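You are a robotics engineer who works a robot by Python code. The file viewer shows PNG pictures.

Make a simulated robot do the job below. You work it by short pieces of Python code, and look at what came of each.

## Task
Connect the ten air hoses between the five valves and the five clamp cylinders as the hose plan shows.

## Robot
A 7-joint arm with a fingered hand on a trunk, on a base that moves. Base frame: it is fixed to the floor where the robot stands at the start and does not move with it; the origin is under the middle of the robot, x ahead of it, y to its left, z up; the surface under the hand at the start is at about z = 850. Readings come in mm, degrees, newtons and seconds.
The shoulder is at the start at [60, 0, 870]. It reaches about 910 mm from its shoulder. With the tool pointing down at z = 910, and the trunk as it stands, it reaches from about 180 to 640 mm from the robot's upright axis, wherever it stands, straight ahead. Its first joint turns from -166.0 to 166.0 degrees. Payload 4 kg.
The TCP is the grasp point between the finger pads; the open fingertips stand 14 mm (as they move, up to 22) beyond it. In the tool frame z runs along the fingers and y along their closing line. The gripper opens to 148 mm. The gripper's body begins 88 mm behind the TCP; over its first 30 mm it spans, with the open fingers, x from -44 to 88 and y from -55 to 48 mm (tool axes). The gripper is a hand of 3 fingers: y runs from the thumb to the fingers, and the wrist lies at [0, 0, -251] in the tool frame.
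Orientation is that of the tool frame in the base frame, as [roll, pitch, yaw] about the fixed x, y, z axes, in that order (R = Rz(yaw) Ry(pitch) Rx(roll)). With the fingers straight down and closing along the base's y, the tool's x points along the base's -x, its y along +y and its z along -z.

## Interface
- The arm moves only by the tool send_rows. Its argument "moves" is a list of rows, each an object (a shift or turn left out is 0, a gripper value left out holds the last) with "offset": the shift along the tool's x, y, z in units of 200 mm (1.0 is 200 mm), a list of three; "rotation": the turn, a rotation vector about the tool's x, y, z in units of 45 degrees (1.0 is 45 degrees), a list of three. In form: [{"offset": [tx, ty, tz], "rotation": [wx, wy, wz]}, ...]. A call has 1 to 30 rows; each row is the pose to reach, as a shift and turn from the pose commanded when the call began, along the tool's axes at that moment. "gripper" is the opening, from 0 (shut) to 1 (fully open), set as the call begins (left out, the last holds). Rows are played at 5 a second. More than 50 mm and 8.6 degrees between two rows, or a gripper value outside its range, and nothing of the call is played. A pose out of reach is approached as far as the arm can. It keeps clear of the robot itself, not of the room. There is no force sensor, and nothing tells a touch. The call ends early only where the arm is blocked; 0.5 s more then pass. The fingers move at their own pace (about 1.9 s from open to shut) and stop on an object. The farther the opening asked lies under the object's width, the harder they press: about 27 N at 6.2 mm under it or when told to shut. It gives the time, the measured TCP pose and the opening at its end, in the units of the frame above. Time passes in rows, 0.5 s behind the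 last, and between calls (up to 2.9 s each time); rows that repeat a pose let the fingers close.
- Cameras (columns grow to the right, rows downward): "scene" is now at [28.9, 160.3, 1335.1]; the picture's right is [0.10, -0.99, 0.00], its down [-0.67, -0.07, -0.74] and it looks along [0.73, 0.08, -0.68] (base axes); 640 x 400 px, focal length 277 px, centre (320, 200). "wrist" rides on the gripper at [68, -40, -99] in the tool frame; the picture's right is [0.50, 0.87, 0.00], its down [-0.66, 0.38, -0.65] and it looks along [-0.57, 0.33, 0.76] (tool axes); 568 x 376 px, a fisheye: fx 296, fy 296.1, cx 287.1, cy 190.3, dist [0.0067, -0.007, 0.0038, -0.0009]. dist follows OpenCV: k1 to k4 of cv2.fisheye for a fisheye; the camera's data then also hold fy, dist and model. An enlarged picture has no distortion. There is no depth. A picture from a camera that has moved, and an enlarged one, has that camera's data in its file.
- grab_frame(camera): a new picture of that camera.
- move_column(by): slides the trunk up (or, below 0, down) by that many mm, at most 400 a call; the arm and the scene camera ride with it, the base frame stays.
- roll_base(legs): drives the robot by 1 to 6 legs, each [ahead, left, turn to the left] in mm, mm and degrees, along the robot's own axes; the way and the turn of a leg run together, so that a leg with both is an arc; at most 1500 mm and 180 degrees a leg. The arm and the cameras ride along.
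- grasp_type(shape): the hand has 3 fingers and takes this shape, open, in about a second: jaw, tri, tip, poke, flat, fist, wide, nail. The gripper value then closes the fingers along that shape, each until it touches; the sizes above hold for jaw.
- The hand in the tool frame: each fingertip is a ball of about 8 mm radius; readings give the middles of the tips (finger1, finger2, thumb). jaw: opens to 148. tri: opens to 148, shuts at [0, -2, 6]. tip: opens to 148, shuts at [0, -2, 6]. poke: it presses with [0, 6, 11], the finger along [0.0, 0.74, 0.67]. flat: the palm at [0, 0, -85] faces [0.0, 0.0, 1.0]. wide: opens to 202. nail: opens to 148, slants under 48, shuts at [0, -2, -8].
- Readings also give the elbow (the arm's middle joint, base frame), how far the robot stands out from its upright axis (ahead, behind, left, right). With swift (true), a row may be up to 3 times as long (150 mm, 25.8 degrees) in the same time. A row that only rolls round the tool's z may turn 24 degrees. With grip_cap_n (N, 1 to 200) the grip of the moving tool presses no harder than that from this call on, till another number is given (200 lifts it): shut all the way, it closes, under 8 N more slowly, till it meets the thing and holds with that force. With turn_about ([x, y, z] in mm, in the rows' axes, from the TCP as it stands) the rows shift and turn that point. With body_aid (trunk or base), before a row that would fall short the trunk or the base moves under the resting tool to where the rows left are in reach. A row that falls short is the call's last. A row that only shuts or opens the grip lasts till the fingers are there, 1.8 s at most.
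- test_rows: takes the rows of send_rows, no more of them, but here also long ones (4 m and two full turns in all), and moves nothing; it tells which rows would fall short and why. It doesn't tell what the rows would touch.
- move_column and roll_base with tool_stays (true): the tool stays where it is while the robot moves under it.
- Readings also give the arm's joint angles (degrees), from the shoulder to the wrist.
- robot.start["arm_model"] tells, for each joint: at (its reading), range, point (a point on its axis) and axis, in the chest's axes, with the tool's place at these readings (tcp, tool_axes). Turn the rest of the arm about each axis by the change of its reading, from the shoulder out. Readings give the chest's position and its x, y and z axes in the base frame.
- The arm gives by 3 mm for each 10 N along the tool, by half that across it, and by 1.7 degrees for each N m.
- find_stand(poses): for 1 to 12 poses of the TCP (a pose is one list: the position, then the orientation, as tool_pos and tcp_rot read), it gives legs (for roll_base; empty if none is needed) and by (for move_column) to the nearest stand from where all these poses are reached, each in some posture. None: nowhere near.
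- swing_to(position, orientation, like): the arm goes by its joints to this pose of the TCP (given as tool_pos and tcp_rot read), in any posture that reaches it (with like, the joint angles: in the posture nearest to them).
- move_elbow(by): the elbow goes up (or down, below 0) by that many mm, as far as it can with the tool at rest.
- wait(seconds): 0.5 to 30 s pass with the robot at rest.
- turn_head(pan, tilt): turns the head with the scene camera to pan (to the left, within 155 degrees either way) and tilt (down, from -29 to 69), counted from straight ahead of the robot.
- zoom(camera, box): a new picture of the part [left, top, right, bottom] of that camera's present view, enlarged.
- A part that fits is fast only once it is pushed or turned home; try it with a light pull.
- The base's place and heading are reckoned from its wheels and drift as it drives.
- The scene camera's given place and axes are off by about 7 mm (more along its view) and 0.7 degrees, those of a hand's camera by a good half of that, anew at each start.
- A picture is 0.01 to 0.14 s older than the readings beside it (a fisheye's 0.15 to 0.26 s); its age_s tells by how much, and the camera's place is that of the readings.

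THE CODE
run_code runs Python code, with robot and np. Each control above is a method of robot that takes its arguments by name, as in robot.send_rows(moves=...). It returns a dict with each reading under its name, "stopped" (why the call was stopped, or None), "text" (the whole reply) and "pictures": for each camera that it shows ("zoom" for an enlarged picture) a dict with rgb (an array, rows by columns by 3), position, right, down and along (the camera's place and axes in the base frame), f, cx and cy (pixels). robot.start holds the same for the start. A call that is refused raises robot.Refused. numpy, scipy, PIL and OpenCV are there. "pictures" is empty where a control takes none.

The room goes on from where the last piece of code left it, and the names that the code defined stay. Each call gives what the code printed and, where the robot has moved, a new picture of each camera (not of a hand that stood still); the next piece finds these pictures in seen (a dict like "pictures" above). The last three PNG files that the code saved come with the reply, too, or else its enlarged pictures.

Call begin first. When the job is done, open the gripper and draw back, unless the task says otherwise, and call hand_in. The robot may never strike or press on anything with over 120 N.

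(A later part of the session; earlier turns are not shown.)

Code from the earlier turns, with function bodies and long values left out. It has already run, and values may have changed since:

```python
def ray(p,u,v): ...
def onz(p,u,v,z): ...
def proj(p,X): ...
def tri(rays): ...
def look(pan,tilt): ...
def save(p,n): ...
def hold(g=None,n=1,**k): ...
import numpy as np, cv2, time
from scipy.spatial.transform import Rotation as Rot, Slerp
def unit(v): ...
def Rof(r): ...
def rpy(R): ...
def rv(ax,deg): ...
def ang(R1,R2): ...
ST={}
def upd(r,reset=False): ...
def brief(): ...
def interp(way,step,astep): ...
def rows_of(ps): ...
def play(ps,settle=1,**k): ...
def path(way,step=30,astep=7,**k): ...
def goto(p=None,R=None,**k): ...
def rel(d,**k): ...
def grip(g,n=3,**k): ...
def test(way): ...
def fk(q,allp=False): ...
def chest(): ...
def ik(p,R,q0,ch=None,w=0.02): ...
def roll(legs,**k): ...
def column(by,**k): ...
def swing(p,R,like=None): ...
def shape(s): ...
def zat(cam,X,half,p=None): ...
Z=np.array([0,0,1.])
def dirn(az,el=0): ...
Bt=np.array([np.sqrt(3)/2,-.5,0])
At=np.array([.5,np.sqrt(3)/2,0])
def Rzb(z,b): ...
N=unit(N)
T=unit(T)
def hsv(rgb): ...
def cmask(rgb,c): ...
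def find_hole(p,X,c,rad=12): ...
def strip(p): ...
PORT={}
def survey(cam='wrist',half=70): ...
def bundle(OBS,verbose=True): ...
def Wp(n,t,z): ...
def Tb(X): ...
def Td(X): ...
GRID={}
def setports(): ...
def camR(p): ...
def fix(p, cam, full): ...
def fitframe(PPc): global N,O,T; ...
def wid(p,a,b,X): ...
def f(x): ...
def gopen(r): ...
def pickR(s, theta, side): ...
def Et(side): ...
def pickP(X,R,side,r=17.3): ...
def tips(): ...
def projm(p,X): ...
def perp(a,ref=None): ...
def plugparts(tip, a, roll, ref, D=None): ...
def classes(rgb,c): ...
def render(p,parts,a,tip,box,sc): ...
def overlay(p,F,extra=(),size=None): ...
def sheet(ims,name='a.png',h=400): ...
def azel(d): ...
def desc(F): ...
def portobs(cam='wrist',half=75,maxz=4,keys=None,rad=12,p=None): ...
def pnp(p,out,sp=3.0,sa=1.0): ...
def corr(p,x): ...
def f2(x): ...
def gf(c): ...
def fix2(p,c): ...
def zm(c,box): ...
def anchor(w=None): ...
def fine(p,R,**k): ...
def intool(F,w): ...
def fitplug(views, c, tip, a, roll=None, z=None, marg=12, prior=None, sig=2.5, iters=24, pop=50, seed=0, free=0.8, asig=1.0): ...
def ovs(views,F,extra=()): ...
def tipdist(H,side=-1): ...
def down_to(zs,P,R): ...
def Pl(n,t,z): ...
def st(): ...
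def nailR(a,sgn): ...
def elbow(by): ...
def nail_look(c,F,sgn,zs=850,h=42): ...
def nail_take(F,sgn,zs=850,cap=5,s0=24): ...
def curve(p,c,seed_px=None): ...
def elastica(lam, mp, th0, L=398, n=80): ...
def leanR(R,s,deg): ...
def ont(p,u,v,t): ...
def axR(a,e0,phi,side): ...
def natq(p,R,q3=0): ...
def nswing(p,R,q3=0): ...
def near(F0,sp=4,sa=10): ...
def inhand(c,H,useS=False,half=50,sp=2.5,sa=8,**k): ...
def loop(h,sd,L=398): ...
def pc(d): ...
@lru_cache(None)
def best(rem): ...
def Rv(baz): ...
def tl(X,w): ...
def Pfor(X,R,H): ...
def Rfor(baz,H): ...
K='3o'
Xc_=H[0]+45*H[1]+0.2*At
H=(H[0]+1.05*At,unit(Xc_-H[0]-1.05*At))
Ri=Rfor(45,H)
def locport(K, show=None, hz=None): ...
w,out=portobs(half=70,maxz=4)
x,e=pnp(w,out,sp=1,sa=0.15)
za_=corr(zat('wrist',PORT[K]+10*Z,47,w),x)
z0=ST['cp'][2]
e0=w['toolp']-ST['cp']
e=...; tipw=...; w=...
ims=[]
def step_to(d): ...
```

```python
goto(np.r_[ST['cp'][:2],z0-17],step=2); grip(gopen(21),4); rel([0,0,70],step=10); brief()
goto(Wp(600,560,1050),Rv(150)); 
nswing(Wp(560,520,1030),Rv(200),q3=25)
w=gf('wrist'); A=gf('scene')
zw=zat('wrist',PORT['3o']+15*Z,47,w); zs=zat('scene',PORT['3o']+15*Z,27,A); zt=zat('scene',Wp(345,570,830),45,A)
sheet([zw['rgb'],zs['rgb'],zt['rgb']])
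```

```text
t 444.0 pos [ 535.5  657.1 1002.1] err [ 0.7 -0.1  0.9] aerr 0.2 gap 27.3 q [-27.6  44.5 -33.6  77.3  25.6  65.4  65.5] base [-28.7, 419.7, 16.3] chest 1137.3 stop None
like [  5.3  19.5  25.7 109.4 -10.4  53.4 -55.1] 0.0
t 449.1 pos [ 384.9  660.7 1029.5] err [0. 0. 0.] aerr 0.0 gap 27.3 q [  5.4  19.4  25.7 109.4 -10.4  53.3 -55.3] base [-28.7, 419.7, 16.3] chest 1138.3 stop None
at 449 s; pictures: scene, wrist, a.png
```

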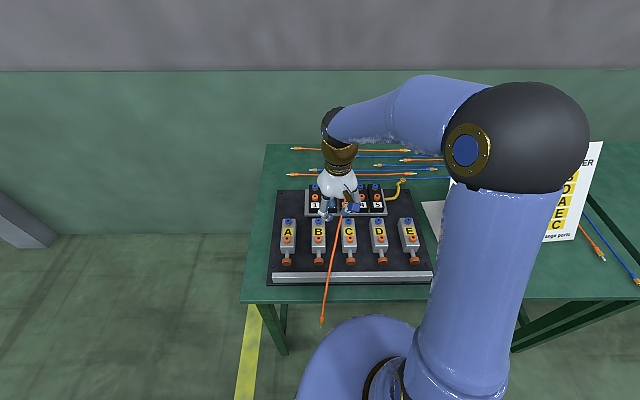

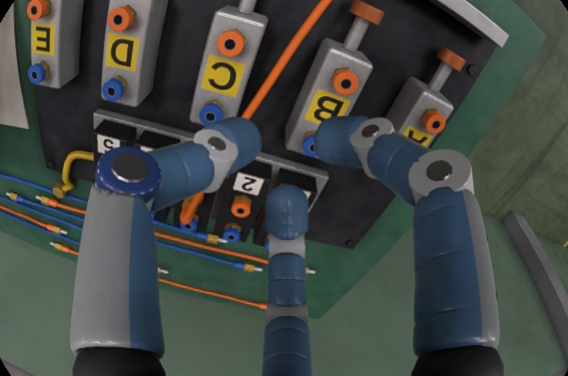

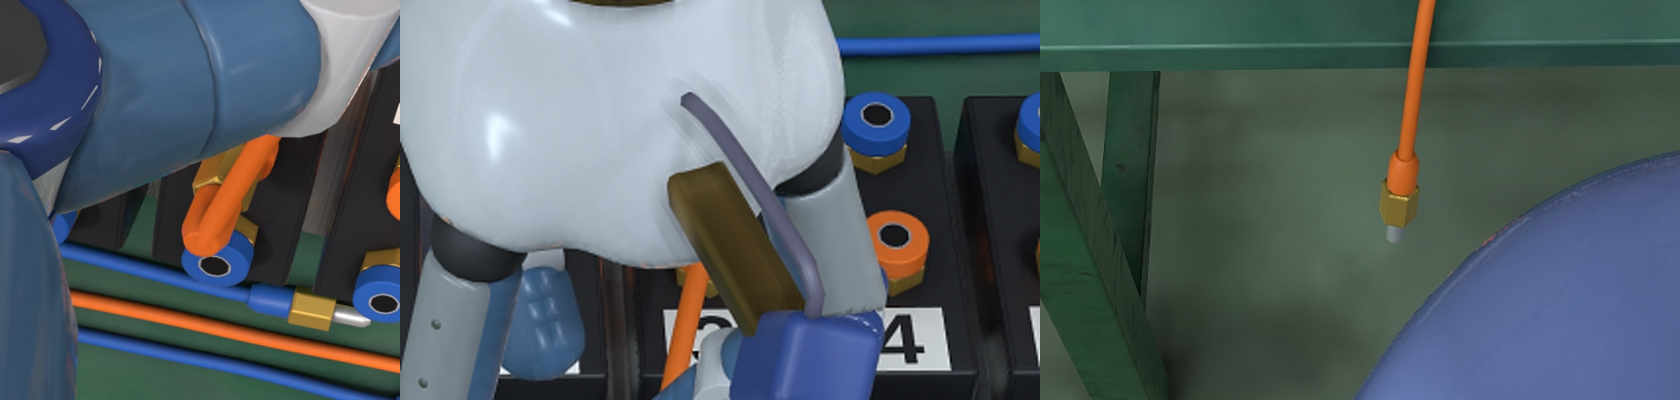

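```python
column(-130,tool_stays=True); brief()
goto(Wp(470,600,1010),Rv(225),gripper=gopen(30),settle=2); w=anchor()
robot.turn_head(pan=0,tilt=50); A=gf('scene')
zs=zat('scene',PORT['3o']+15*Z,27,A); zt1=zat('scene',Wp(345,570,830),30,A)
goto(Wp(370,600,930),Rv(250),settle=2); w=anchor(); brief()
zt2=zat('wrist',Wp(345,570,830),60,w)
sheet([zs['rgb'],zt1['rgb'],zt2['rgb']])
```

```text
t 451.7 pos [ 384.   660.4 1030.6] err [0. 0. 0.] aerr 0.0 gap 27.3 q [  7.3  11.5  27.3  95.3  -5.5  74.6 -59.4] base [-28.7, 419.7, 16.3] chest 1008.3 stop None
t 455.8 pos [177.8 683.2 930.9] err [-0.5  0.7  0.2] aerr 0.1 gap 45.1 q [ -3.6  -6.6  37.5 132.3   4.8  53.  -92.7] base [-28.7, 419.7, 16.3] chest 1008.3 stop None
at 456 s; pictures: scene, wrist, a.png
```

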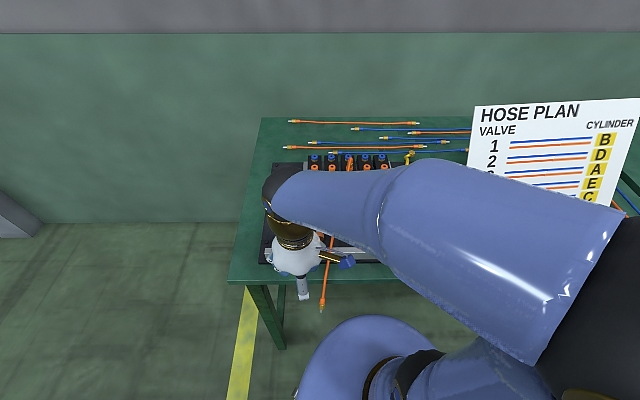

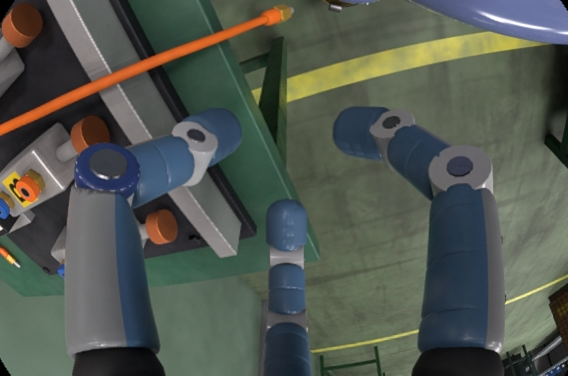

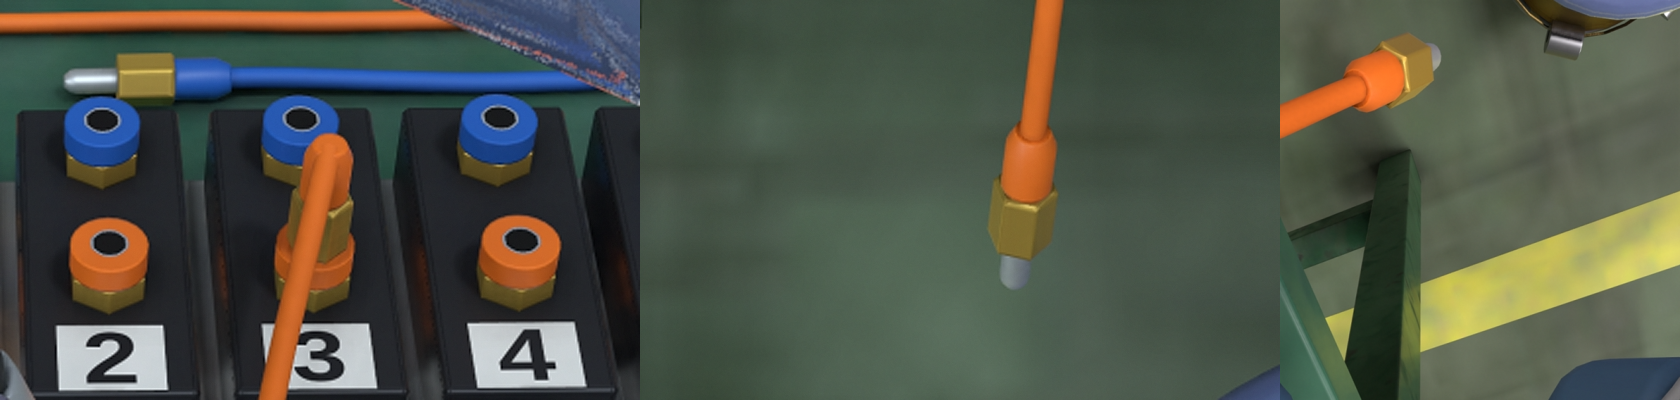

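```python
h=hsv(zt2['rgb']); print('line',h[400,480],h[380,300],'brass',h[70,170],h[120,190],'floor',h[250,400],'steel',h[80,222])
h=hsv(zt1['rgb']); print('brass',h[235,375],h[230,400],'floor',h[300,300],'steel',h[272,375])
lib11=r'''
def classes(rgb,c):
    g=cv2.GaussianBlur(rgb,(0,0),0.8); h=hsv(g); H,S,V=[h[...,i].astype(int) for i in range(3)]
    r_,g_,b_=[g[...,i].astype(float) for i in range(3)]
    br=(H>=16)&(H<=27)&(S>85)&(V>35)
    if c=='o': col=((H<=15)|(H>=177))&(S>120)&(V>60)
    else: col=(H>=108)&(H<=122)&(S>115)&(V>45)&(b_-g_>0.29*b_)
    fing=(H>=97)&(H<=112)&(S>55)&(~col)
    green=(g_>r_+3)&(g_>b_+5)
    steel=(S<52)&(V>75)&~green
    dk=(S<52)&(V>50)&~steel&~green
    Ls=np.where(steel,1.0,np.where(fing|dk,-0.05,-1.0))
    Lh=np.where(br,1.0,np.where(fing,-0.05,np.where(steel,-0.4,-1.0)))
    Lc=np.where(col,1.0,np.where(fing,-0.05,np.where(steel,-0.1,-1.0)))
    return np.stack([Ls,Lh,Lc,Lc*0]).astype(np.float32)
def near(F0,sp=4,sa=10):
    m0=F0['tip']+28*F0['a']; a0=unit(F0['a'])
    return lambda t,a: 6*(np.sum((t+28*a-m0)**2)/sp**2+np.degrees(np.arccos(min(1,a@a0)))**2/sa**2)
def initF(v1,h1,c1,v2,h2,c2):
    Xh,e1=tri([ray(v1,*h1),ray(v2,*h2)]); Xc,e2=tri([ray(v1,*c1),ray(v2,*c2)]); a=unit(Xc-Xh); print('init',Tb(Xh),e1,e2,azel(a),'len %.1f'%np.linalg.norm(Xc-Xh))
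    return dict(tip=Xh-23*a,a=a)
def fitn(V,c,F,sp=4,sa=15,**k):
    F=fitplug(V,c,F['tip'],F['a'],prior=near(F,sp,sa),sig=min(2.5,sp*0.6),**k); print(desc(F)); return F
'''
open('lib11.py','w').write(lib11); exec(lib11)
k=568/400
F=initF(zt2,(127*k,68*k),(75*k,87*k),zt1,(382,217),(393,135))
F=fitn([zt2,zt1],'o',F); sheet(ovs([zt2,zt1],F))
```

```text
line [ 28 132 215] [ 29 141 188] brass [ 20 153 133] [ 20 168 162] floor [38 41 94] steel [ 15   4 143]
brass [ 23 160 126] [ 23 135 102] floor [ 63  48 107] steel [ 98  24 126]
init [356.7 555.9 784.4] [0.42, 0.42] [0.54, 0.54] [-10.7  50.4] len 20.5
tip [349.6 558.1 762.8] hosedir az,el [-12.5  64.8] score 899
at 456 s; pictures: a.png
```

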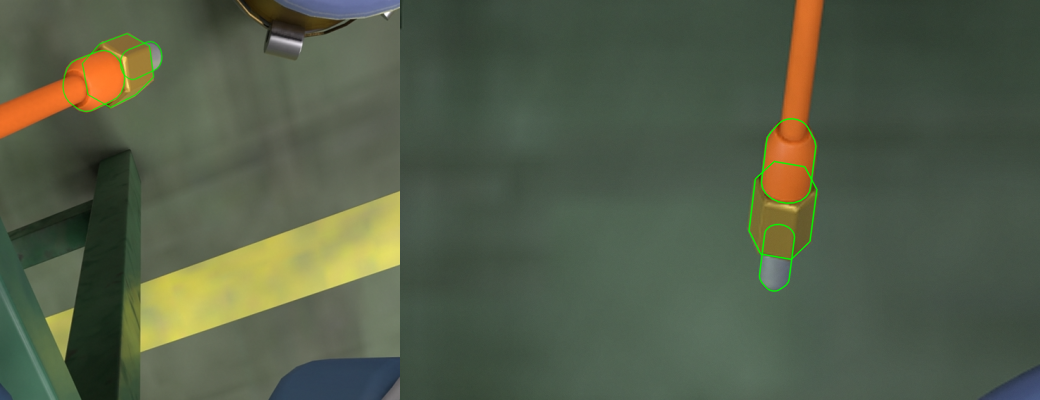

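```python
side=-1; a=F['a']; e0=-unit([a[0],a[1],0]); phi=90-azel(a)[1]+3
Rg=axR(a,e0,phi,side); print(azel(Rg[:,2]),azel(Rg@Bt))
def gp(F,Rg,s): return F['tip']+s*F['a']-6*Rg[:,2]
P=gp(F,Rg,34)
grip(gopen(20),grip_cap_n=8)
way=[(P+45*e0+110*Z,Rg),(P+45*e0+10*Z,Rg),(P+14*e0,Rg)]; print(test(way))
path(way,step=14,settle=2); w=anchor(); brief()
zw=zat('wrist',F['tip']+25*a,55,w); F=fitn([zw,zt1],'o',F,sp=3,sa=6,free=1.2); sheet(ovs([zw,zt1],F))
```

```text
[-12.5 -87. ] [-132.5   -1.5]
would fall short: row 2, 3 (row 2: joint 4 at its end (1 is at the shoulder); short by 84.0 mm and 0.0 degrees; the last pose is in reach with the trunk moved by -100.0 mm; with body_aid the robot looks for a place from which the rows are in reach)
fingertips at the last pose, as now bent (base frame): [[152.0, 635.0, 794.0], [180.0, 654.0, 794.0], [183.0, 620.0, 794.0]]
t 459.1 pos [140.5 635.8 890.4] err [-0.6  0.4 -0.1] aerr 0.0 gap 24.6 q [ -2.9 -15.5  39.8 147.   11.2  44.  -74.2] base [-28.7, 419.7, 16.3] chest 1008.3 stop None
tip [348.  557.2 762.2] hosedir az,el [-12.5  65.3] score 903
at 459 s; pictures: scene, wrist, a.png
```

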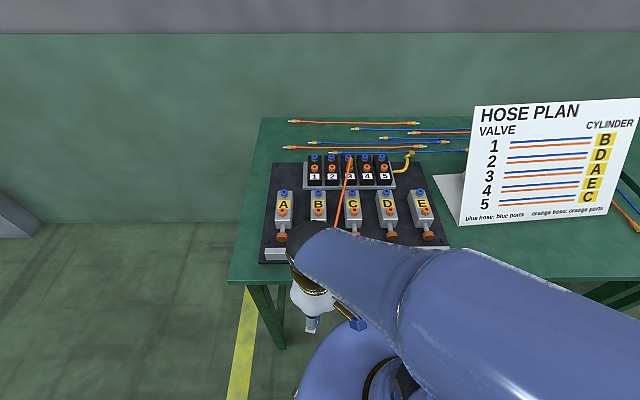

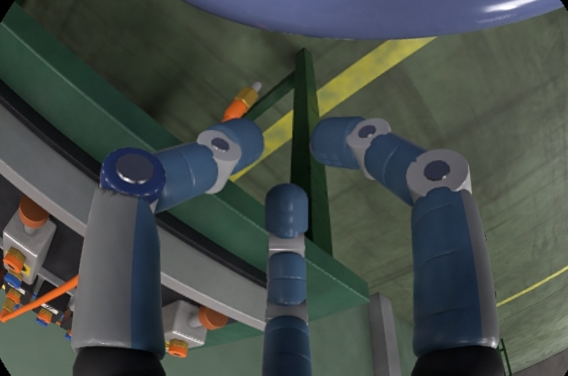

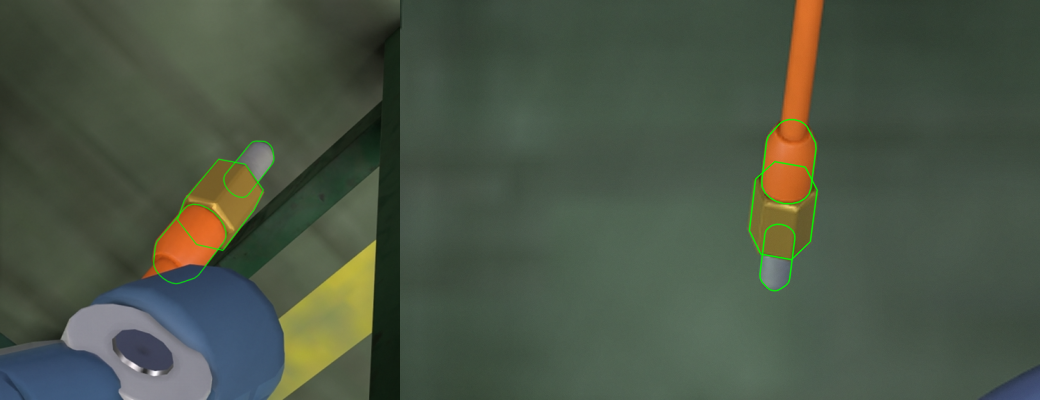

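```python
lib12=r'''
def play(ps,settle=1,tol=14,**k):
    ps=list(ps)+[ps[-1]]*settle
    while ps:
        n=min(30,len(ps))
        while n>1 and max(ang(ST['cR'],B) for a,B in ps[:n])>150: n-=1
        ch,ps=ps[:n],ps[n:]
        r=robot.send_rows(moves=rows_of(ch),**k)
        ST['cp'],ST['cR']=ch[-1][0].copy(),ch[-1][1].copy()
        upd(r)
        short='short' in r['text'].lower()
        if r['stopped'] or short or np.linalg.norm(ST['p']-ST['cp'])>tol or ang(ST['R'],ST['cR'])>5:
            print('STOPPED',r['stopped'],'want',Tb(ST['cp']),'at',Tb(ST['p']),[l for l in r['text'].split('\n') if 'short' in l.lower()],ST['q']); upd(r,True); raise RuntimeError('stopped')
    return r
def brief():
    r=ST['r']; x,y,h=r['robot x, y, heading']
    print('t',r['t'],'tcp',Tb(ST['p']),'err',Td(ST['p']-ST['cp']),'gap',r['finger_gap'],'q',ST['q'].round().astype(int),'base',Tb([x,y,0])[:2],'hd %.1f'%(h-np.degrees(np.arctan2(N[1],N[0]))),'chest %.0f'%r['chest position'][2],r['stopped'] or '')
'''
open('lib12.py','w').write(lib12); exec(lib12)
column(-130,tool_stays=True); brief()
P=gp(F,Rg,34)
way=[(P+35*e0+30*Z,Rg),(P+30*e0+5*Z,Rg),(P+14*e0,Rg)]; print(test(way))
path(way,step=14,settle=2); w=anchor(); brief()
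zw2=zat('wrist',F['tip']+25*a,55,w); F=fitn([zw2,zw,zt1],'o',F,sp=3,sa=6,free=1.2); sheet(ovs([zw2,zw,zt1],F))
```

```text
t 460.9 tcp [320.3 566.3 891.2] err [0. 0. 0.] gap 24.6 q [ -3 -26  34 138  13  62 -80] base [ 95. 408.] hd -0.4 chest 933 
every row is in reach
fingertips at the last pose, as now bent (base frame): [[150.0, 634.0, 792.0], [180.0, 654.0, 794.0], [182.0, 619.0, 794.0]]
t 463.3 tcp [349.2 557.2 797.6] err [ 0.3  0.6 -0.2] gap 24.6 q [  1  -9  40 146   5  39 -73] base [ 95. 408.] hd -0.4 chest 932 
tip [349.2 557.5 764.6] hosedir az,el [-13.6  65.4] score 1309
at 463 s; pictures: scene, wrist, a.png
```

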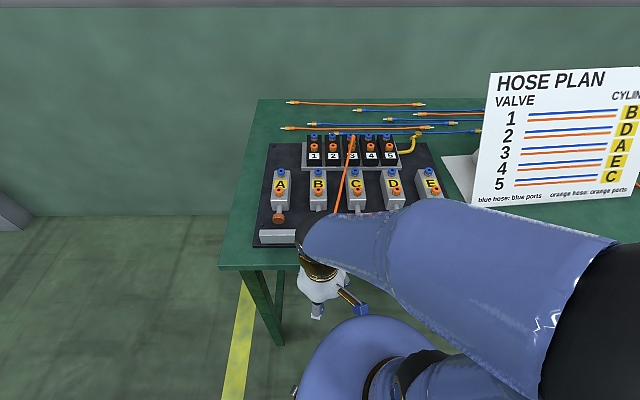

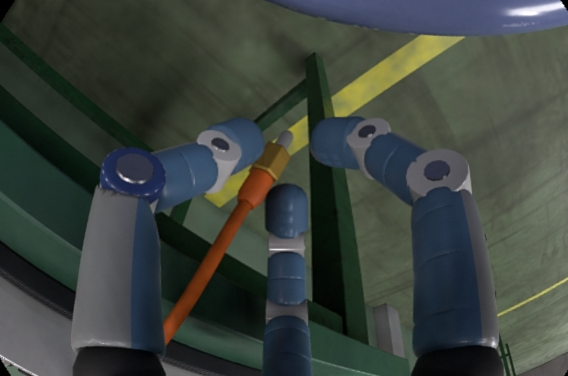

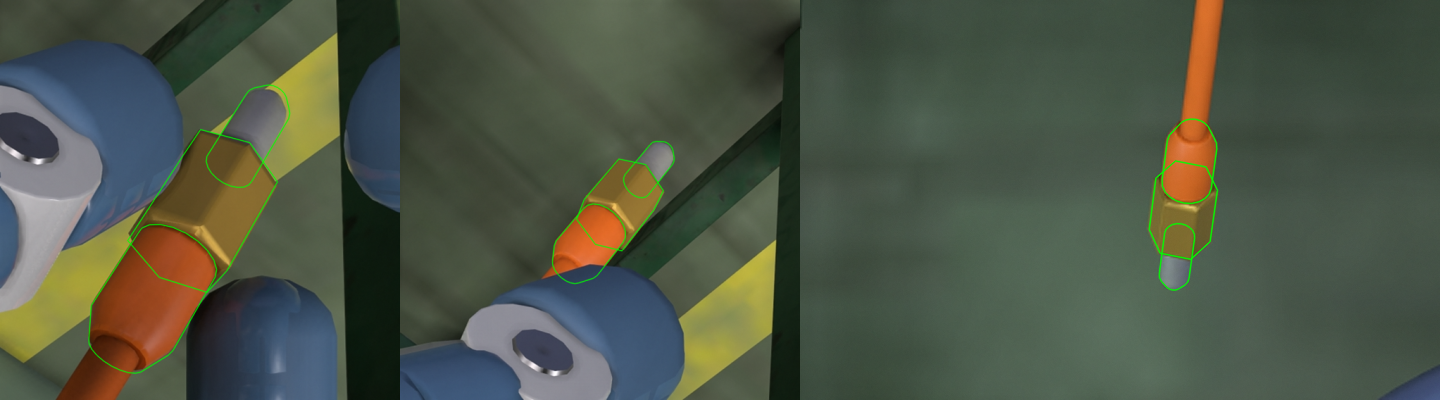

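```python
P=gp(F,Rg,33.5); goto(P,Rg,step=5,settle=2); w=st(); H=intool(F,w)
grip(0,7,grip_cap_n=8); w=st()
Fh,H,V=inhand('o',H,sp=3,sa=8); print(tipdist(H)); ims=ovs(V,Fh)
grip(0,6,grip_cap_n=20); w=st()
Fh,H,V=inhand('o',H,sp=3,sa=8); print(tipdist(H)); ims+=ovs(V,Fh); sheet(ims)
```

```text
gap 23.5 r [21.3 18.2 19.7] z [6.2 6.9 5.3] tcp [357.8 553.4 800.9] err [-4.6 -0.9 -0.2]
gap 6.6 r [3.7 6.6 9.9] z [2.8 3.7 4. ] tcp [360.2 554.1 802.7] err [-2.3 -0.1  1.7]
tip [350.3 565.9 772.2] hosedir az,el [-26.7  55. ] score -24 | in tool [ 7.3 15.2 29.7] [-0.449, -0.426, -0.786] phi 38.2
s [28.8 29.7 34.4] up [8.8 4.  1.7] lat [ -5.    1.8 -12.8] d [10.1  4.4 12.9]
gap 4.8 r [ 4.3  5.3 10.7] z [2.2 4.4 5.1] tcp [360.4 554.  802.7] err [-2.1 -0.2  1.6]
tip [349.9 571.8 780. ] hosedir az,el [-36.7  38.1] score 22 | in tool [ 5.6 20.8 21.8] [-0.487, -0.658, -0.575] phi 54.9
s [25.4 25.9 33.2] up [11.6  4.   6. ] lat [ -5.2  -0.2 -12.9] d [12.7  4.  14.2]
at 468 s; pictures: scene, wrist, a.png
```

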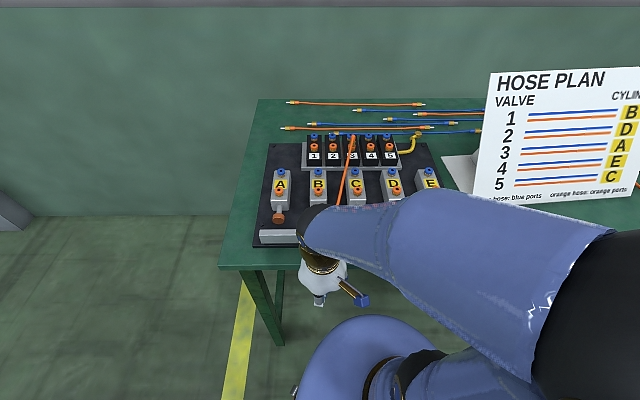

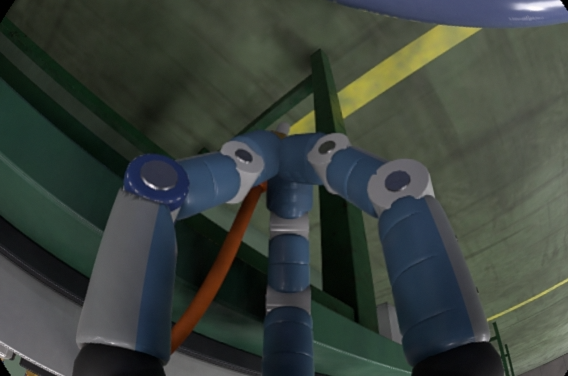

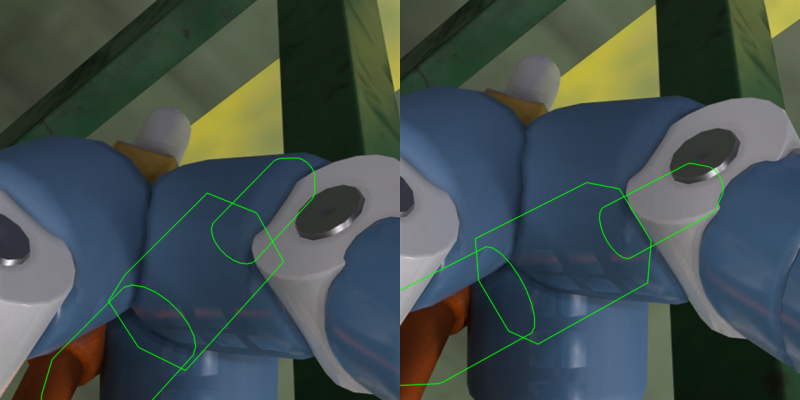

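```python
grip(gopen(20),5,grip_cap_n=8)
goto(ST['cp']+12*e0+6*Z,step=5)
Rg=axR(F['a'],e0,90-azel(F['a'])[1]+13,side); P=gp(F,Rg,33)
goto(P+15*e0+4*Z,Rg,step=8,astep=4,settle=3); upd(robot.wait(seconds=1)); w=anchor(); brief()
zw2=zat('wrist',F['tip']+25*a,55,w); F=fitn([zw2],'o',F,sp=3,sa=5); sheet(ovs([zw2],F))
```

```text
STOPPED None want [346.6 557.7 804.4] at [348.2 559.4 808.2] ['out of reach, approached as far as the arm can: row 2 (row 2: joint 4 at its end (1 is at the shoulder); short by 3.0 mm and 3.0 degrees)'] [  0.2 -13.1  41.  147.    5.   38.7 -71.5]
Traceback (most recent call last):
  File "code76", line 5, in <module>
    goto(P+15*e0+4*Z,Rg,step=8,astep=4,settle=3); upd(robot.wait(seconds=1)); w=anchor(); brief()
    ~~~~^^^^^^^^^^^^^^^^^^^^^^^^^^^^^^^^^^^^^^^^
RuntimeError: stopped
at 472 s; pictures: scene, wrist
```

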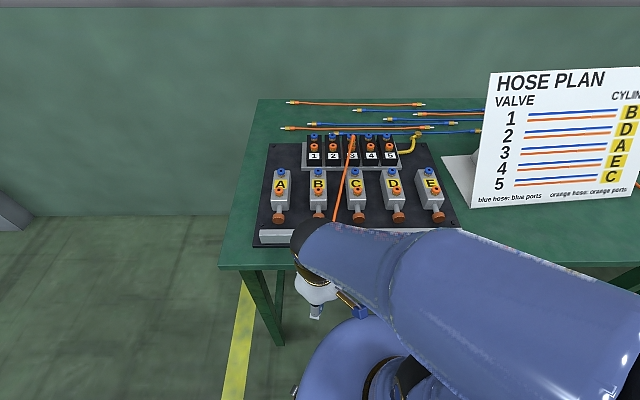

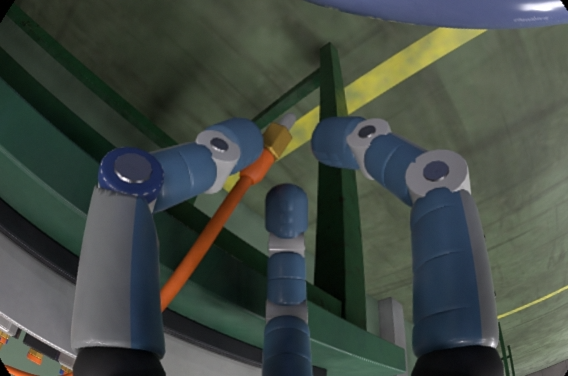

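```python
column(-100,tool_stays=True); brief()
w=anchor(); zw=zat('wrist',F['tip']+25*a,55,w); F=fitn([zw],'o',F,sp=5,sa=10)
Rg=axR(F['a'],e0,90-azel(F['a'])[1]+13,side); P=gp(F,Rg,33)
goto(P+15*e0+4*Z,Rg,step=8,astep=4,settle=3); w=anchor(); brief()
zw2=zat('wrist',F['tip']+25*a,55,w); F=fitn([zw2,zw],'o',F,sp=3,sa=5); sheet(ovs([zw2,zw],F))
```

```text
t 474.1 tcp [348.3 559.9 808.3] err [0. 0. 0.] gap 24.9 q [ -1 -23  35 140  10  55 -79] base [ 95. 408.] hd -0.4 chest 866 
tip [349.6 556.5 764.3] hosedir az,el [-16.8  67.2] score 350
t 475.9 tcp [346.5 556.9 804.8] err [-0.3  0.9  0.3] gap 24.9 q [-22 -23  22 144  -1  50 -64] base [ 95. 408.] hd -0.4 chest 863 
tip [349.6 556.3 763.5] hosedir az,el [-16.3  67.6] score 759
at 476 s; pictures: scene, wrist, a.png
```

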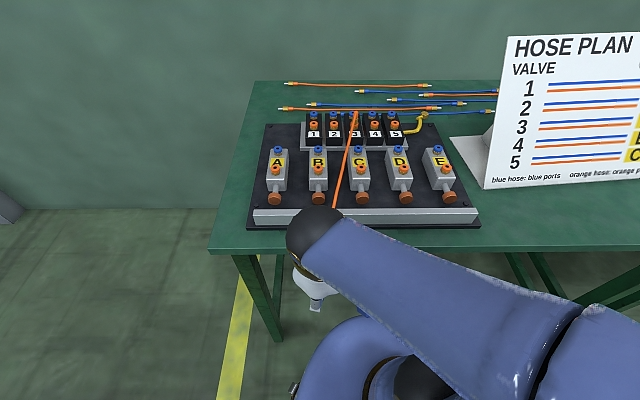

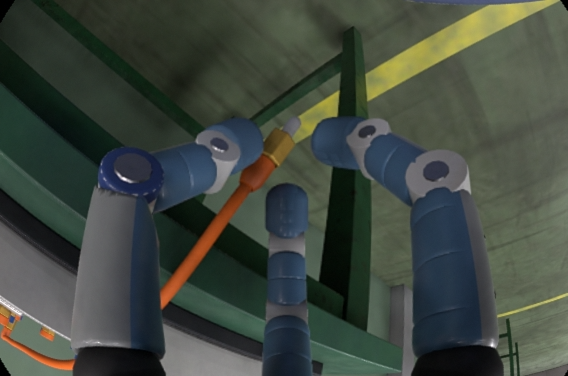

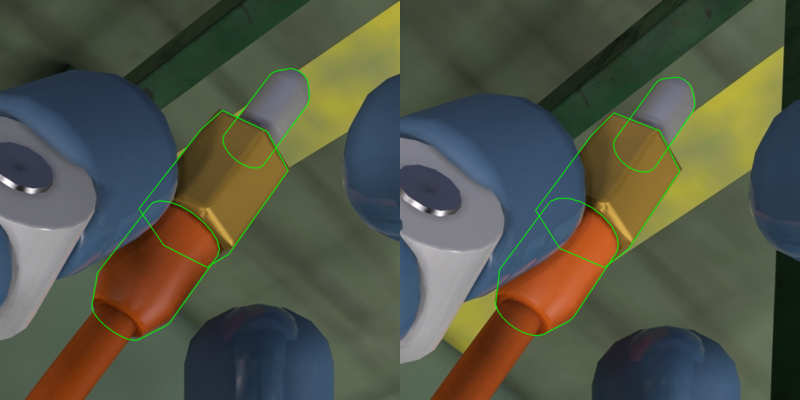

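```python
P=gp(F,Rg,30); goto(P+1.0*(-e0),Rg,step=5,settle=2); w=st(); H=intool(F,w); ims=[zat('wrist',F['tip']+25*F['a'],55,w)['rgb']]
grip(0,7,grip_cap_n=8); w=st()
Fh,H,V=inhand('o',H,sp=3,sa=8); print(tipdist(H)); ims+=ovs(V,Fh)
grip(0,6,grip_cap_n=18); w=st()
Fh,H,V=inhand('o',H,sp=3,sa=8); print(tipdist(H)); ims+=ovs(V,Fh); sheet(ims)
```

```text
gap 24.9 r [21.  20.1 19.8] z [5.8 6.  6.4] tcp [360.  553.6 796.9] err [-0.2  0.7 -0.2]
gap 10.0 r [10.5 11.9 13.2] z [4.7 5.5 4.3] tcp [360.  553.7 797. ] err [-0.3  0.7 -0.2]
tip [356.1 555.3 761.8] hosedir az,el [-25.2  77.7] score 202 | in tool [10.7  5.6 33.3] [-0.362, -0.224, -0.905] phi 25.2
s [26.5 32.5 34.2] up [10.8 -4.3 -4.2] lat [  1.1  11.3 -10.7] d [10.8 12.1 11.5]
gap 10.5 r [ 9.5 10.4 11.9] z [5.  4.8 5.1] tcp [360.1 553.7 797. ] err [-0.2  0.7 -0.2]
tip [359.2 555.  761.4] hosedir az,el [-35.7  81.4] score 176 | in tool [ 8.   4.5 34.4] [-0.299, -0.201, -0.933] phi 21.2
s [27.4 32.7 33.1] up [10.7 -3.3 -3.6] lat [-0.9  9.7 -9.3] d [10.8 10.2 10. ]
at 481 s; pictures: scene, wrist, a.png
```

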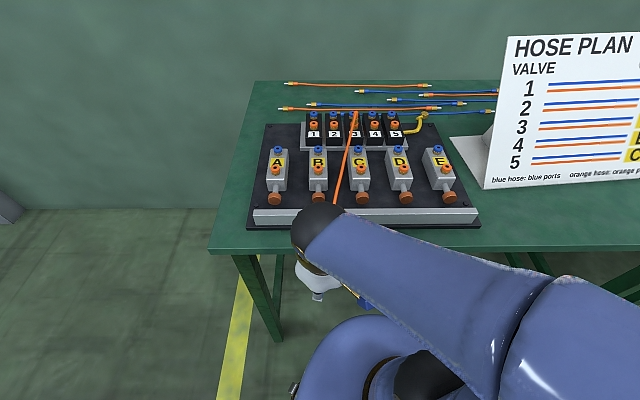

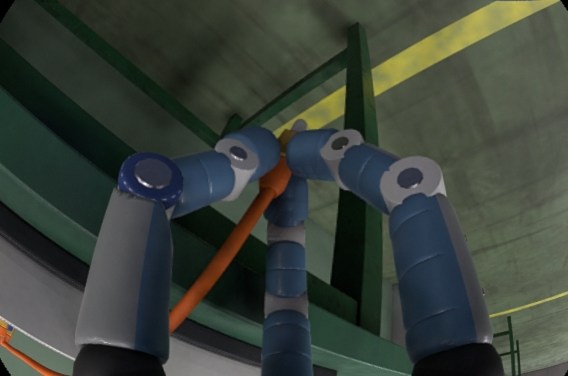

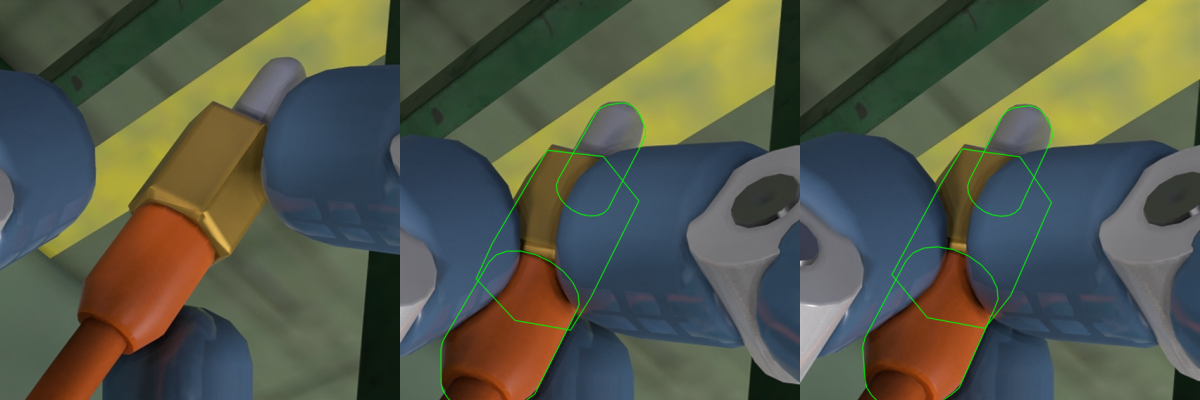

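```python
column(200); brief()
K='Ao'
def Rfor(baz,H):
    R=Rv(baz); a=R@H[1]; ax=np.cross(a,Z); return Rot.from_rotvec(ax/max(np.linalg.norm(ax),1e-9)*np.arcsin(np.linalg.norm(ax))).as_matrix()@R
Ri=Rfor(170,H)
goto(Pfor(Wp(470,640,1010),Ri,H),Ri,step=15); elbow(-70); brief()
robot.turn_head(pan=10,tilt=50)
Fh,H2,V=inhand('o',H,useS=True,sp=3,sa=8); print(tipdist(H2)); sheet(ovs(V,Fh),h=500)
```

```text
t 484.1 tcp [360.  553.6 996.6] err [0. 0. 0.] gap 10.7 q [-22 -21  20 144  -3  47 -64] base [ 95. 408.] hd -0.4 chest 1060 
elbow [ 395.6  411.7 1304.8] [  7.2  44.3  86.6  99.2 -52.2 101.   36.1]
t 488.6 tcp [ 468.9  646.6 1047.2] err [0. 0. 0.] gap 11.1 q [  7  44  87  99 -52 101  36] base [ 95. 408.] hd -0.4 chest 1064 
tip [ 467.4  638.8 1011.3] hosedir az,el [45.3 82.4] score 190 | in tool [ 8.1  0.3 34.9] [-0.313, -0.07, -0.947] phi 18.7
s [28.2 33.7 31.7] up [11.  -2.7 -3.7] lat [ 0.2  9.4 -9.4] d [11.   9.8 10.1]
at 490 s; pictures: scene, wrist, a.png
```

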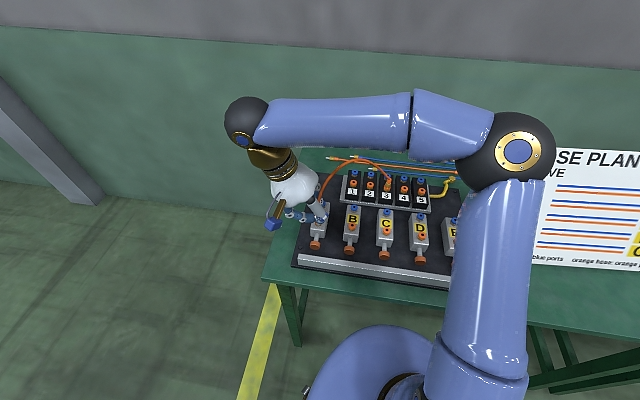

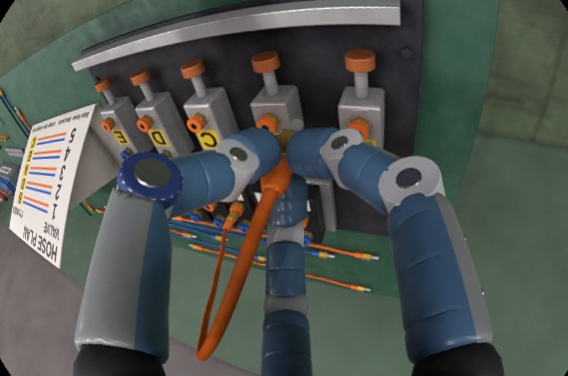

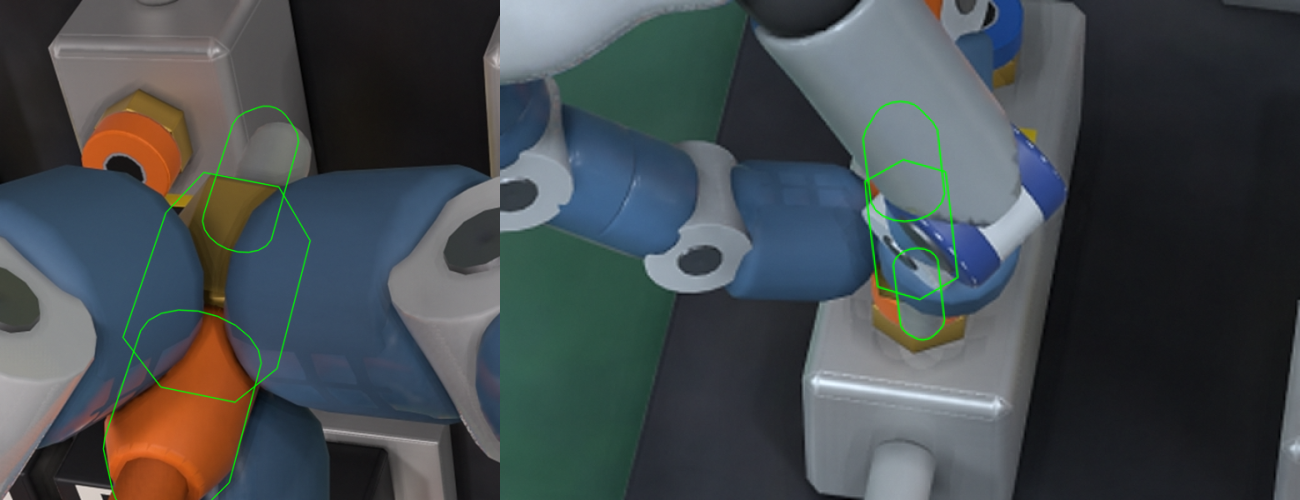

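```python
Rm=Rv(160)
goto(Pfor(Wp(540,735,990),Rm,H),Rm,step=15,settle=2); brief()
Fh,H1,V=inhand('o',H,sp=3,sa=8,iters=30); print(tipdist(H1))
Fh2,H2,V2=inhand('o',H,useS=True,sp=3,sa=8,iters=30); print(tipdist(H2)); sheet(ovs(V,Fh)+ovs(V2,Fh2),h=450)
```

```text
t 492.3 tcp [ 542.4  726.6 1023.3] err [ 0.7  0.6 -1.1] gap 10.4 q [  4  52  80  83 -51  87  34] base [ 95. 408.] hd -0.4 chest 1064 
tip [541.  733.1 988.2] hosedir az,el [-80.7  73.5] score 179 | in tool [ 6.3  2.9 35.7] [-0.243, -0.149, -0.959] phi 16.6
s [28.9 33.2 33.1] up [10.8 -3.3 -3.7] lat [ 0.3  9.6 -9.3] d [10.9 10.2 10. ]
tip [541.5 733.  986.9] hosedir az,el [-79.2  72.9] score 226 | in tool [ 6.   3.2 37. ] [-0.256, -0.147, -0.956] phi 17.1
s [30.  34.4 34.3] up [11.6 -2.4 -2.9] lat [ -0.4   8.9 -10. ] d [11.6  9.2 10.4]
at 492 s; pictures: scene, wrist, a.png
```

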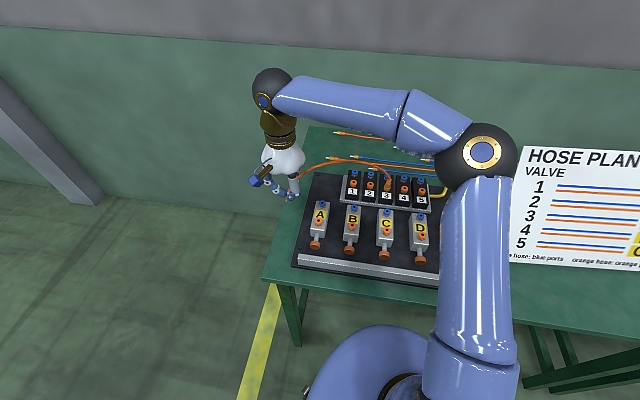

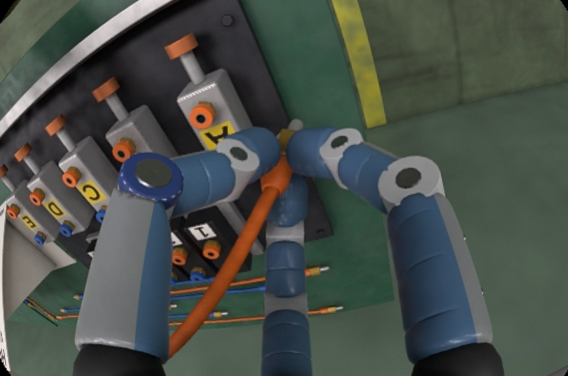

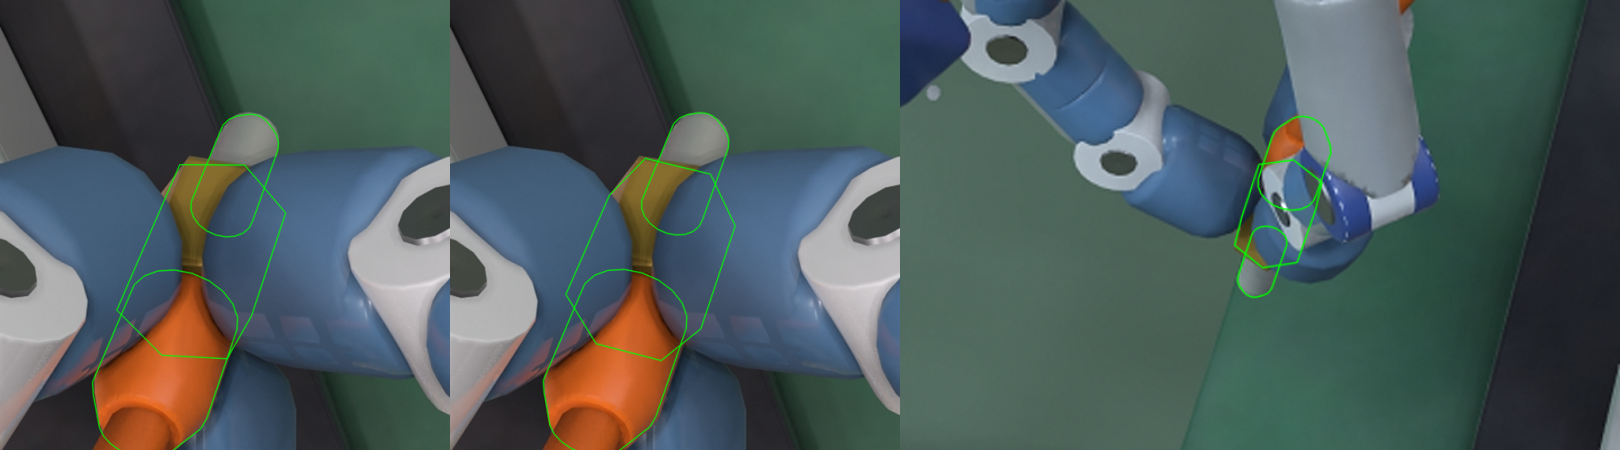

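```python
lib13=r'''
A32=np.linspace(0,2*np.pi,32,endpoint=False); CIRC=np.stack([np.cos(A32),np.sin(A32),0*A32],1)
def find_hole(p,X,c,rad=12):
    rgb=p['rgb'];H,W=rgb.shape[:2]; d=np.array(X)-p['position']
    if d@p['along']<30 or -unit(d)[2]<0.3: return None
    u,v=proj(p,X); q=projm(p,X+4.5*CIRC); A0=cv2.contourArea(q.astype(np.float32)); s=np.ptp(q,axis=0).max()/9
    if not(6*s<u<W-6*s and 6*s<v<H-6*s): return None
    m=int((rad+11)*s); x0,y0=max(0,int(u)-m),max(0,int(v)-m); sub=cv2.GaussianBlur(rgb[y0:int(v)+m,x0:int(u)+m],(0,0),0.7)
    f=sub.astype(float); h=hsv(sub)
    cm=(((h[...,0]<=16)|(h[...,0]>=177))&(h[...,1]>105)&(h[...,2]>70)) if c=='o' else ((h[...,0]>=104)&(h[...,0]<=124)&(h[...,1]>110)&(h[...,2]>60))
    n,lab,stt,cen=cv2.connectedComponentsWithStats((~cm).astype(np.uint8),connectivity=8); best=None
    for i in range(1,n):
        x,y,w_,h_,ar=stt[i]
        if x==0 or y==0 or x+w_>=sub.shape[1] or y+h_>=sub.shape[0] or ar<0.25*A0: continue
        ys,xs=np.nonzero(lab==i); hull=cv2.convexHull(np.stack([xs,ys],1).astype(np.float32)); M=cv2.moments(hull)
        if M['m00']<=0: continue
        area=M['m00']+0.5*cv2.arcLength(hull,True)
        if not 0.78*A0<area<1.3*A0: continue
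        cx,cy=M['m10']/M['m00']+x0,M['m01']/M['m00']+y0
        if np.hypot(cx-u,cy-v)>rad*s or np.abs(np.array([w_,h_])-np.ptp(q,axis=0)).max()>1.1*s+1: continue
        best=(cx,cy)
    return best
def fitport(p,X,c,F=None,rng_=3.0):
    L=classes(p['rgb'],c)[2]; L=np.where(np.abs(L+0.05)<0.01,0,np.where(L>0,1.,-1.)).astype(np.float32)
    def poly(im,P,val,grow=0):
        hull=cv2.convexHull(np.round(projm(p,P)*16).astype(np.int32)); cv2.fillConvexPoly(im,hull,val,cv2.LINE_8,4)
        if grow: cv2.polylines(im,[hull],True,val,grow,cv2.LINE_8,4)
    if F is not None:
        for P in plugparts(F['tip'],F['a'],F.get('roll',0),F.get('ref')): poly(L,P,0,8)
    def sc(d):
        Y=X+d[0]*N+d[1]*T; m=np.zeros(L.shape,np.uint8); poly(m,np.vstack([Y+9.2*CIRC,Y-7.3*Z+9.2*CIRC]),1); poly(m,Y+4.5*CIRC,0); return float(L[m>0].sum())
    d=np.zeros(2)
    for st_,n in ((rng_/3,3),(rng_/9,2),(rng_/27,2)):
        d=max((d+st_*np.array([i,j]) for i in range(-n,n+1) for j in range(-n,n+1)),key=sc)
    s=p['f']/np.linalg.norm(X-p['position'])
    return X+d[0]*N+d[1]*T,sc(d)/s/s
def ovport(im,p,X):
    for r in (4.5,9.2): cv2.polylines(im,[np.round(projm(p,X+r*CIRC)*16).astype(np.int32)],True,(255,255,0),1,cv2.LINE_AA,4)
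    return im
def Pfor(X,R,H): return X-R@H[0]
def Rv(baz): return Rzb(-Z,dirn(baz))
def Rfor(baz,H):
    R=Rv(baz); a=R@H[1]; ax=np.cross(a,Z); return Rot.from_rotvec(ax/max(np.linalg.norm(ax),1e-9)*np.arcsin(np.linalg.norm(ax))).as_matrix()@R
FREE=set(GRID)
def truepose(maxz=3,sp=1.5,sa=0.2,rad=8):
    w,out=portobs(half=70,maxz=maxz,keys=sorted(FREE),rad=rad)
    x,e=pnp(w,out,sp=sp,sa=sa) if out else (np.zeros(6),0)
    return w,x,out
def aimcheck(K,H,half=47):
    w,x,out=truepose()
    F=dict(tip=w['toolp']+x[:3]+w['toolR']@H[0],a=w['toolR']@H[1])
    z=corr(zat('wrist',(PORT[K]+F['tip'])/2+8*Z,half,w),x)
    Xp,s=fitport(z,PORT[K],K[1],F); d=F['tip']-Xp
    print('aim',K,'ports',len(out),'pnp',Td(x[:3]),'ring shift',Td(Xp-PORT[K])[:2],'(%.0f)'%s,'tip-hole',Td(d),'tilt %.1f'%(90-azel(F['a'])[1]))
    return d,ovport(overlay(z,F),z,Xp),z,F
def press(K,H,d,push=24.5,first=9):
    # d: tip minus hole now.  Enter, test that it went in, push home, pull lightly, go neutral.
    c=K[1]; ims=[]; R=ST['cR']; zt=R[:,2]
    Cm=0.15*np.eye(3)+0.15*np.outer(zt,zt); give=Cm@Z; lat=(give-give[2]*Z)/give[2]
    P0=ST['cp']-d; w=gf('wrist'); e0=w['toolp']-ST['cp']; res=[]
    def go(depth,ex):
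        goto(P0-depth*Z-lat*ex,R,step=2.5,settle=2); w=gf('wrist'); e=w['toolp']-ST['cp']-e0
        res.append((depth,depth-e[2])); print('  cmd %.0f reached %.1f lateral %s gap %s'%(depth,depth-e[2],Td(e-lat*ex)[:2],ST['r']['finger_gap'])); return w,depth-e[2]
    goto(P0+2.5*Z,R,step=3,settle=0)
    w,r=go(5,0); ims.append(zat('wrist',PORT[K]+12*Z,47,w)['rgb'])
    if r<2.8:
        print('did not enter'); goto(P0+5*Z,R,step=3); return False,ims
    for dp in (12,18,push):
        w,r=go(dp,max(0,dp-14 if dp>18 else (dp-6)*0.4))
    ims.append(zat('wrist',PORT[K]+12*Z,47,w)['rgb']); rb=r
    goto(P0-14*Z,R,step=2.5,settle=0)
    w,r=go(10,0); ims.append(zat('wrist',PORT[K]+12*Z,47,w)['rgb'])
    goto(P0-13.5*Z,R,step=2.5,settle=1)
    return (rb>13 and r>11.5),ims
'''
open('lib13.py','w').write(lib13); exec(lib13); FREE.discard('3o')
H=((H1[0]+H2[0])/2,unit(H1[1]+H2[1])); K='Ao'; Ri=Rfor(170,H)
path([(Pfor(PORT[K]+55*Z,Ri,H),Ri),(Pfor(PORT[K]+22*Z,Ri,H),Ri)],step=12,settle=2); anchor()
d,im1,z,Ft=aimcheck(K,H); rel(5*Z-d,step=5,settle=2)
d,im2,z,Ft=aimcheck(K,H); sheet([im1,im2],h=500)
```

```text
aim Ao ports 4 pnp [ 0.6  0.1 -0.8] ring shift [-0.  -0.1] (266) tip-hole [ 0.5 -1.4 20.8] tilt 0.3
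aim Ao ports 3 pnp [ 0.1  0.3 -0.2] ring shift [-0.2 -0.1] (217) tip-hole [ 0.4 -0.2  3.9] tilt 0.3
at 497 s; pictures: scene, wrist, a.png
```

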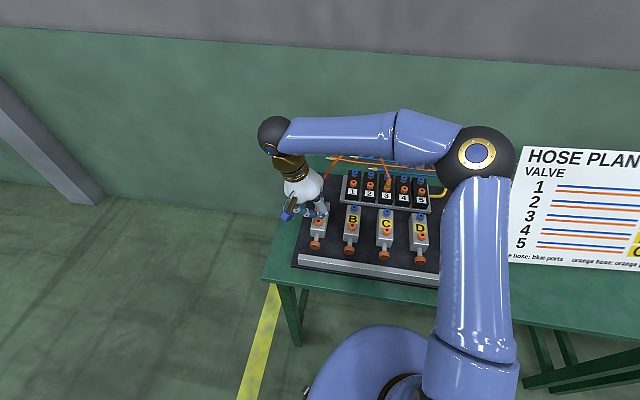

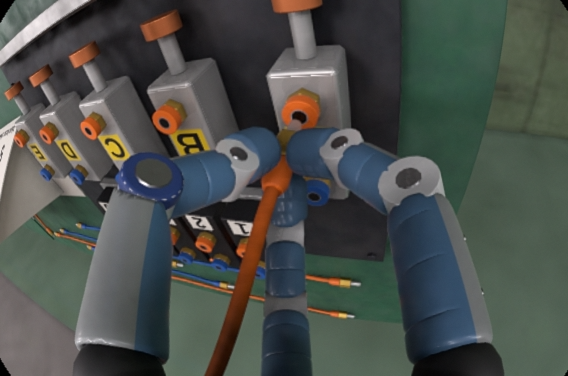

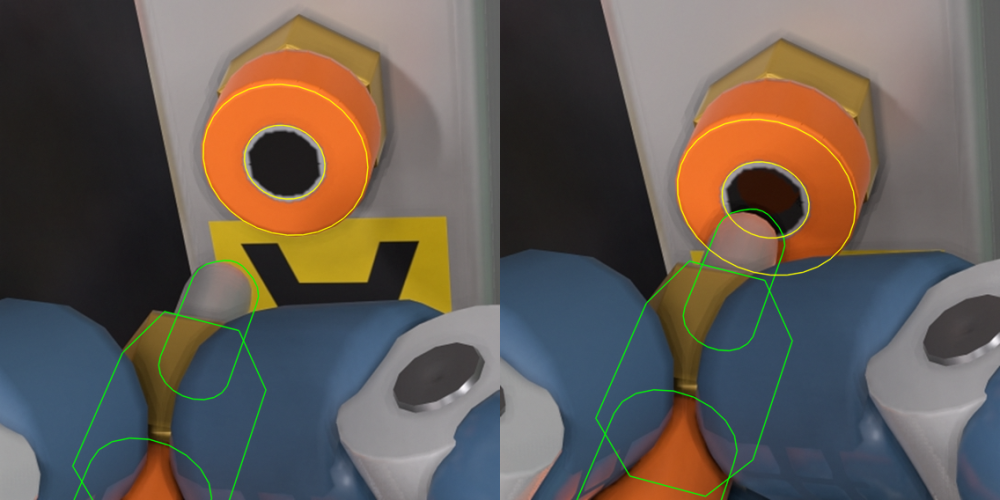

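```python
dH=-0.65*At; H=(H[0]+dH,unit(H[1]*36-dH)); d=d+ST['cR']@dH
ok,ims=press(K,H,d); print(ok); sheet(ims)
```

```text
cmd 5 reached 3.8 lateral [-0.3  0.9] gap 10.2
  cmd 12 reached 10.0 lateral [-0.3 -0.5] gap 10.6
  cmd 18 reached 13.9 lateral [0.  0.3] gap 11.9
  cmd 24 reached 15.8 lateral [-0.8  0.2] gap 12.4
  cmd 10 reached 12.8 lateral [-0.5 -0.8] gap 11.2
True
at 506 s; pictures: scene, wrist, a.png
```

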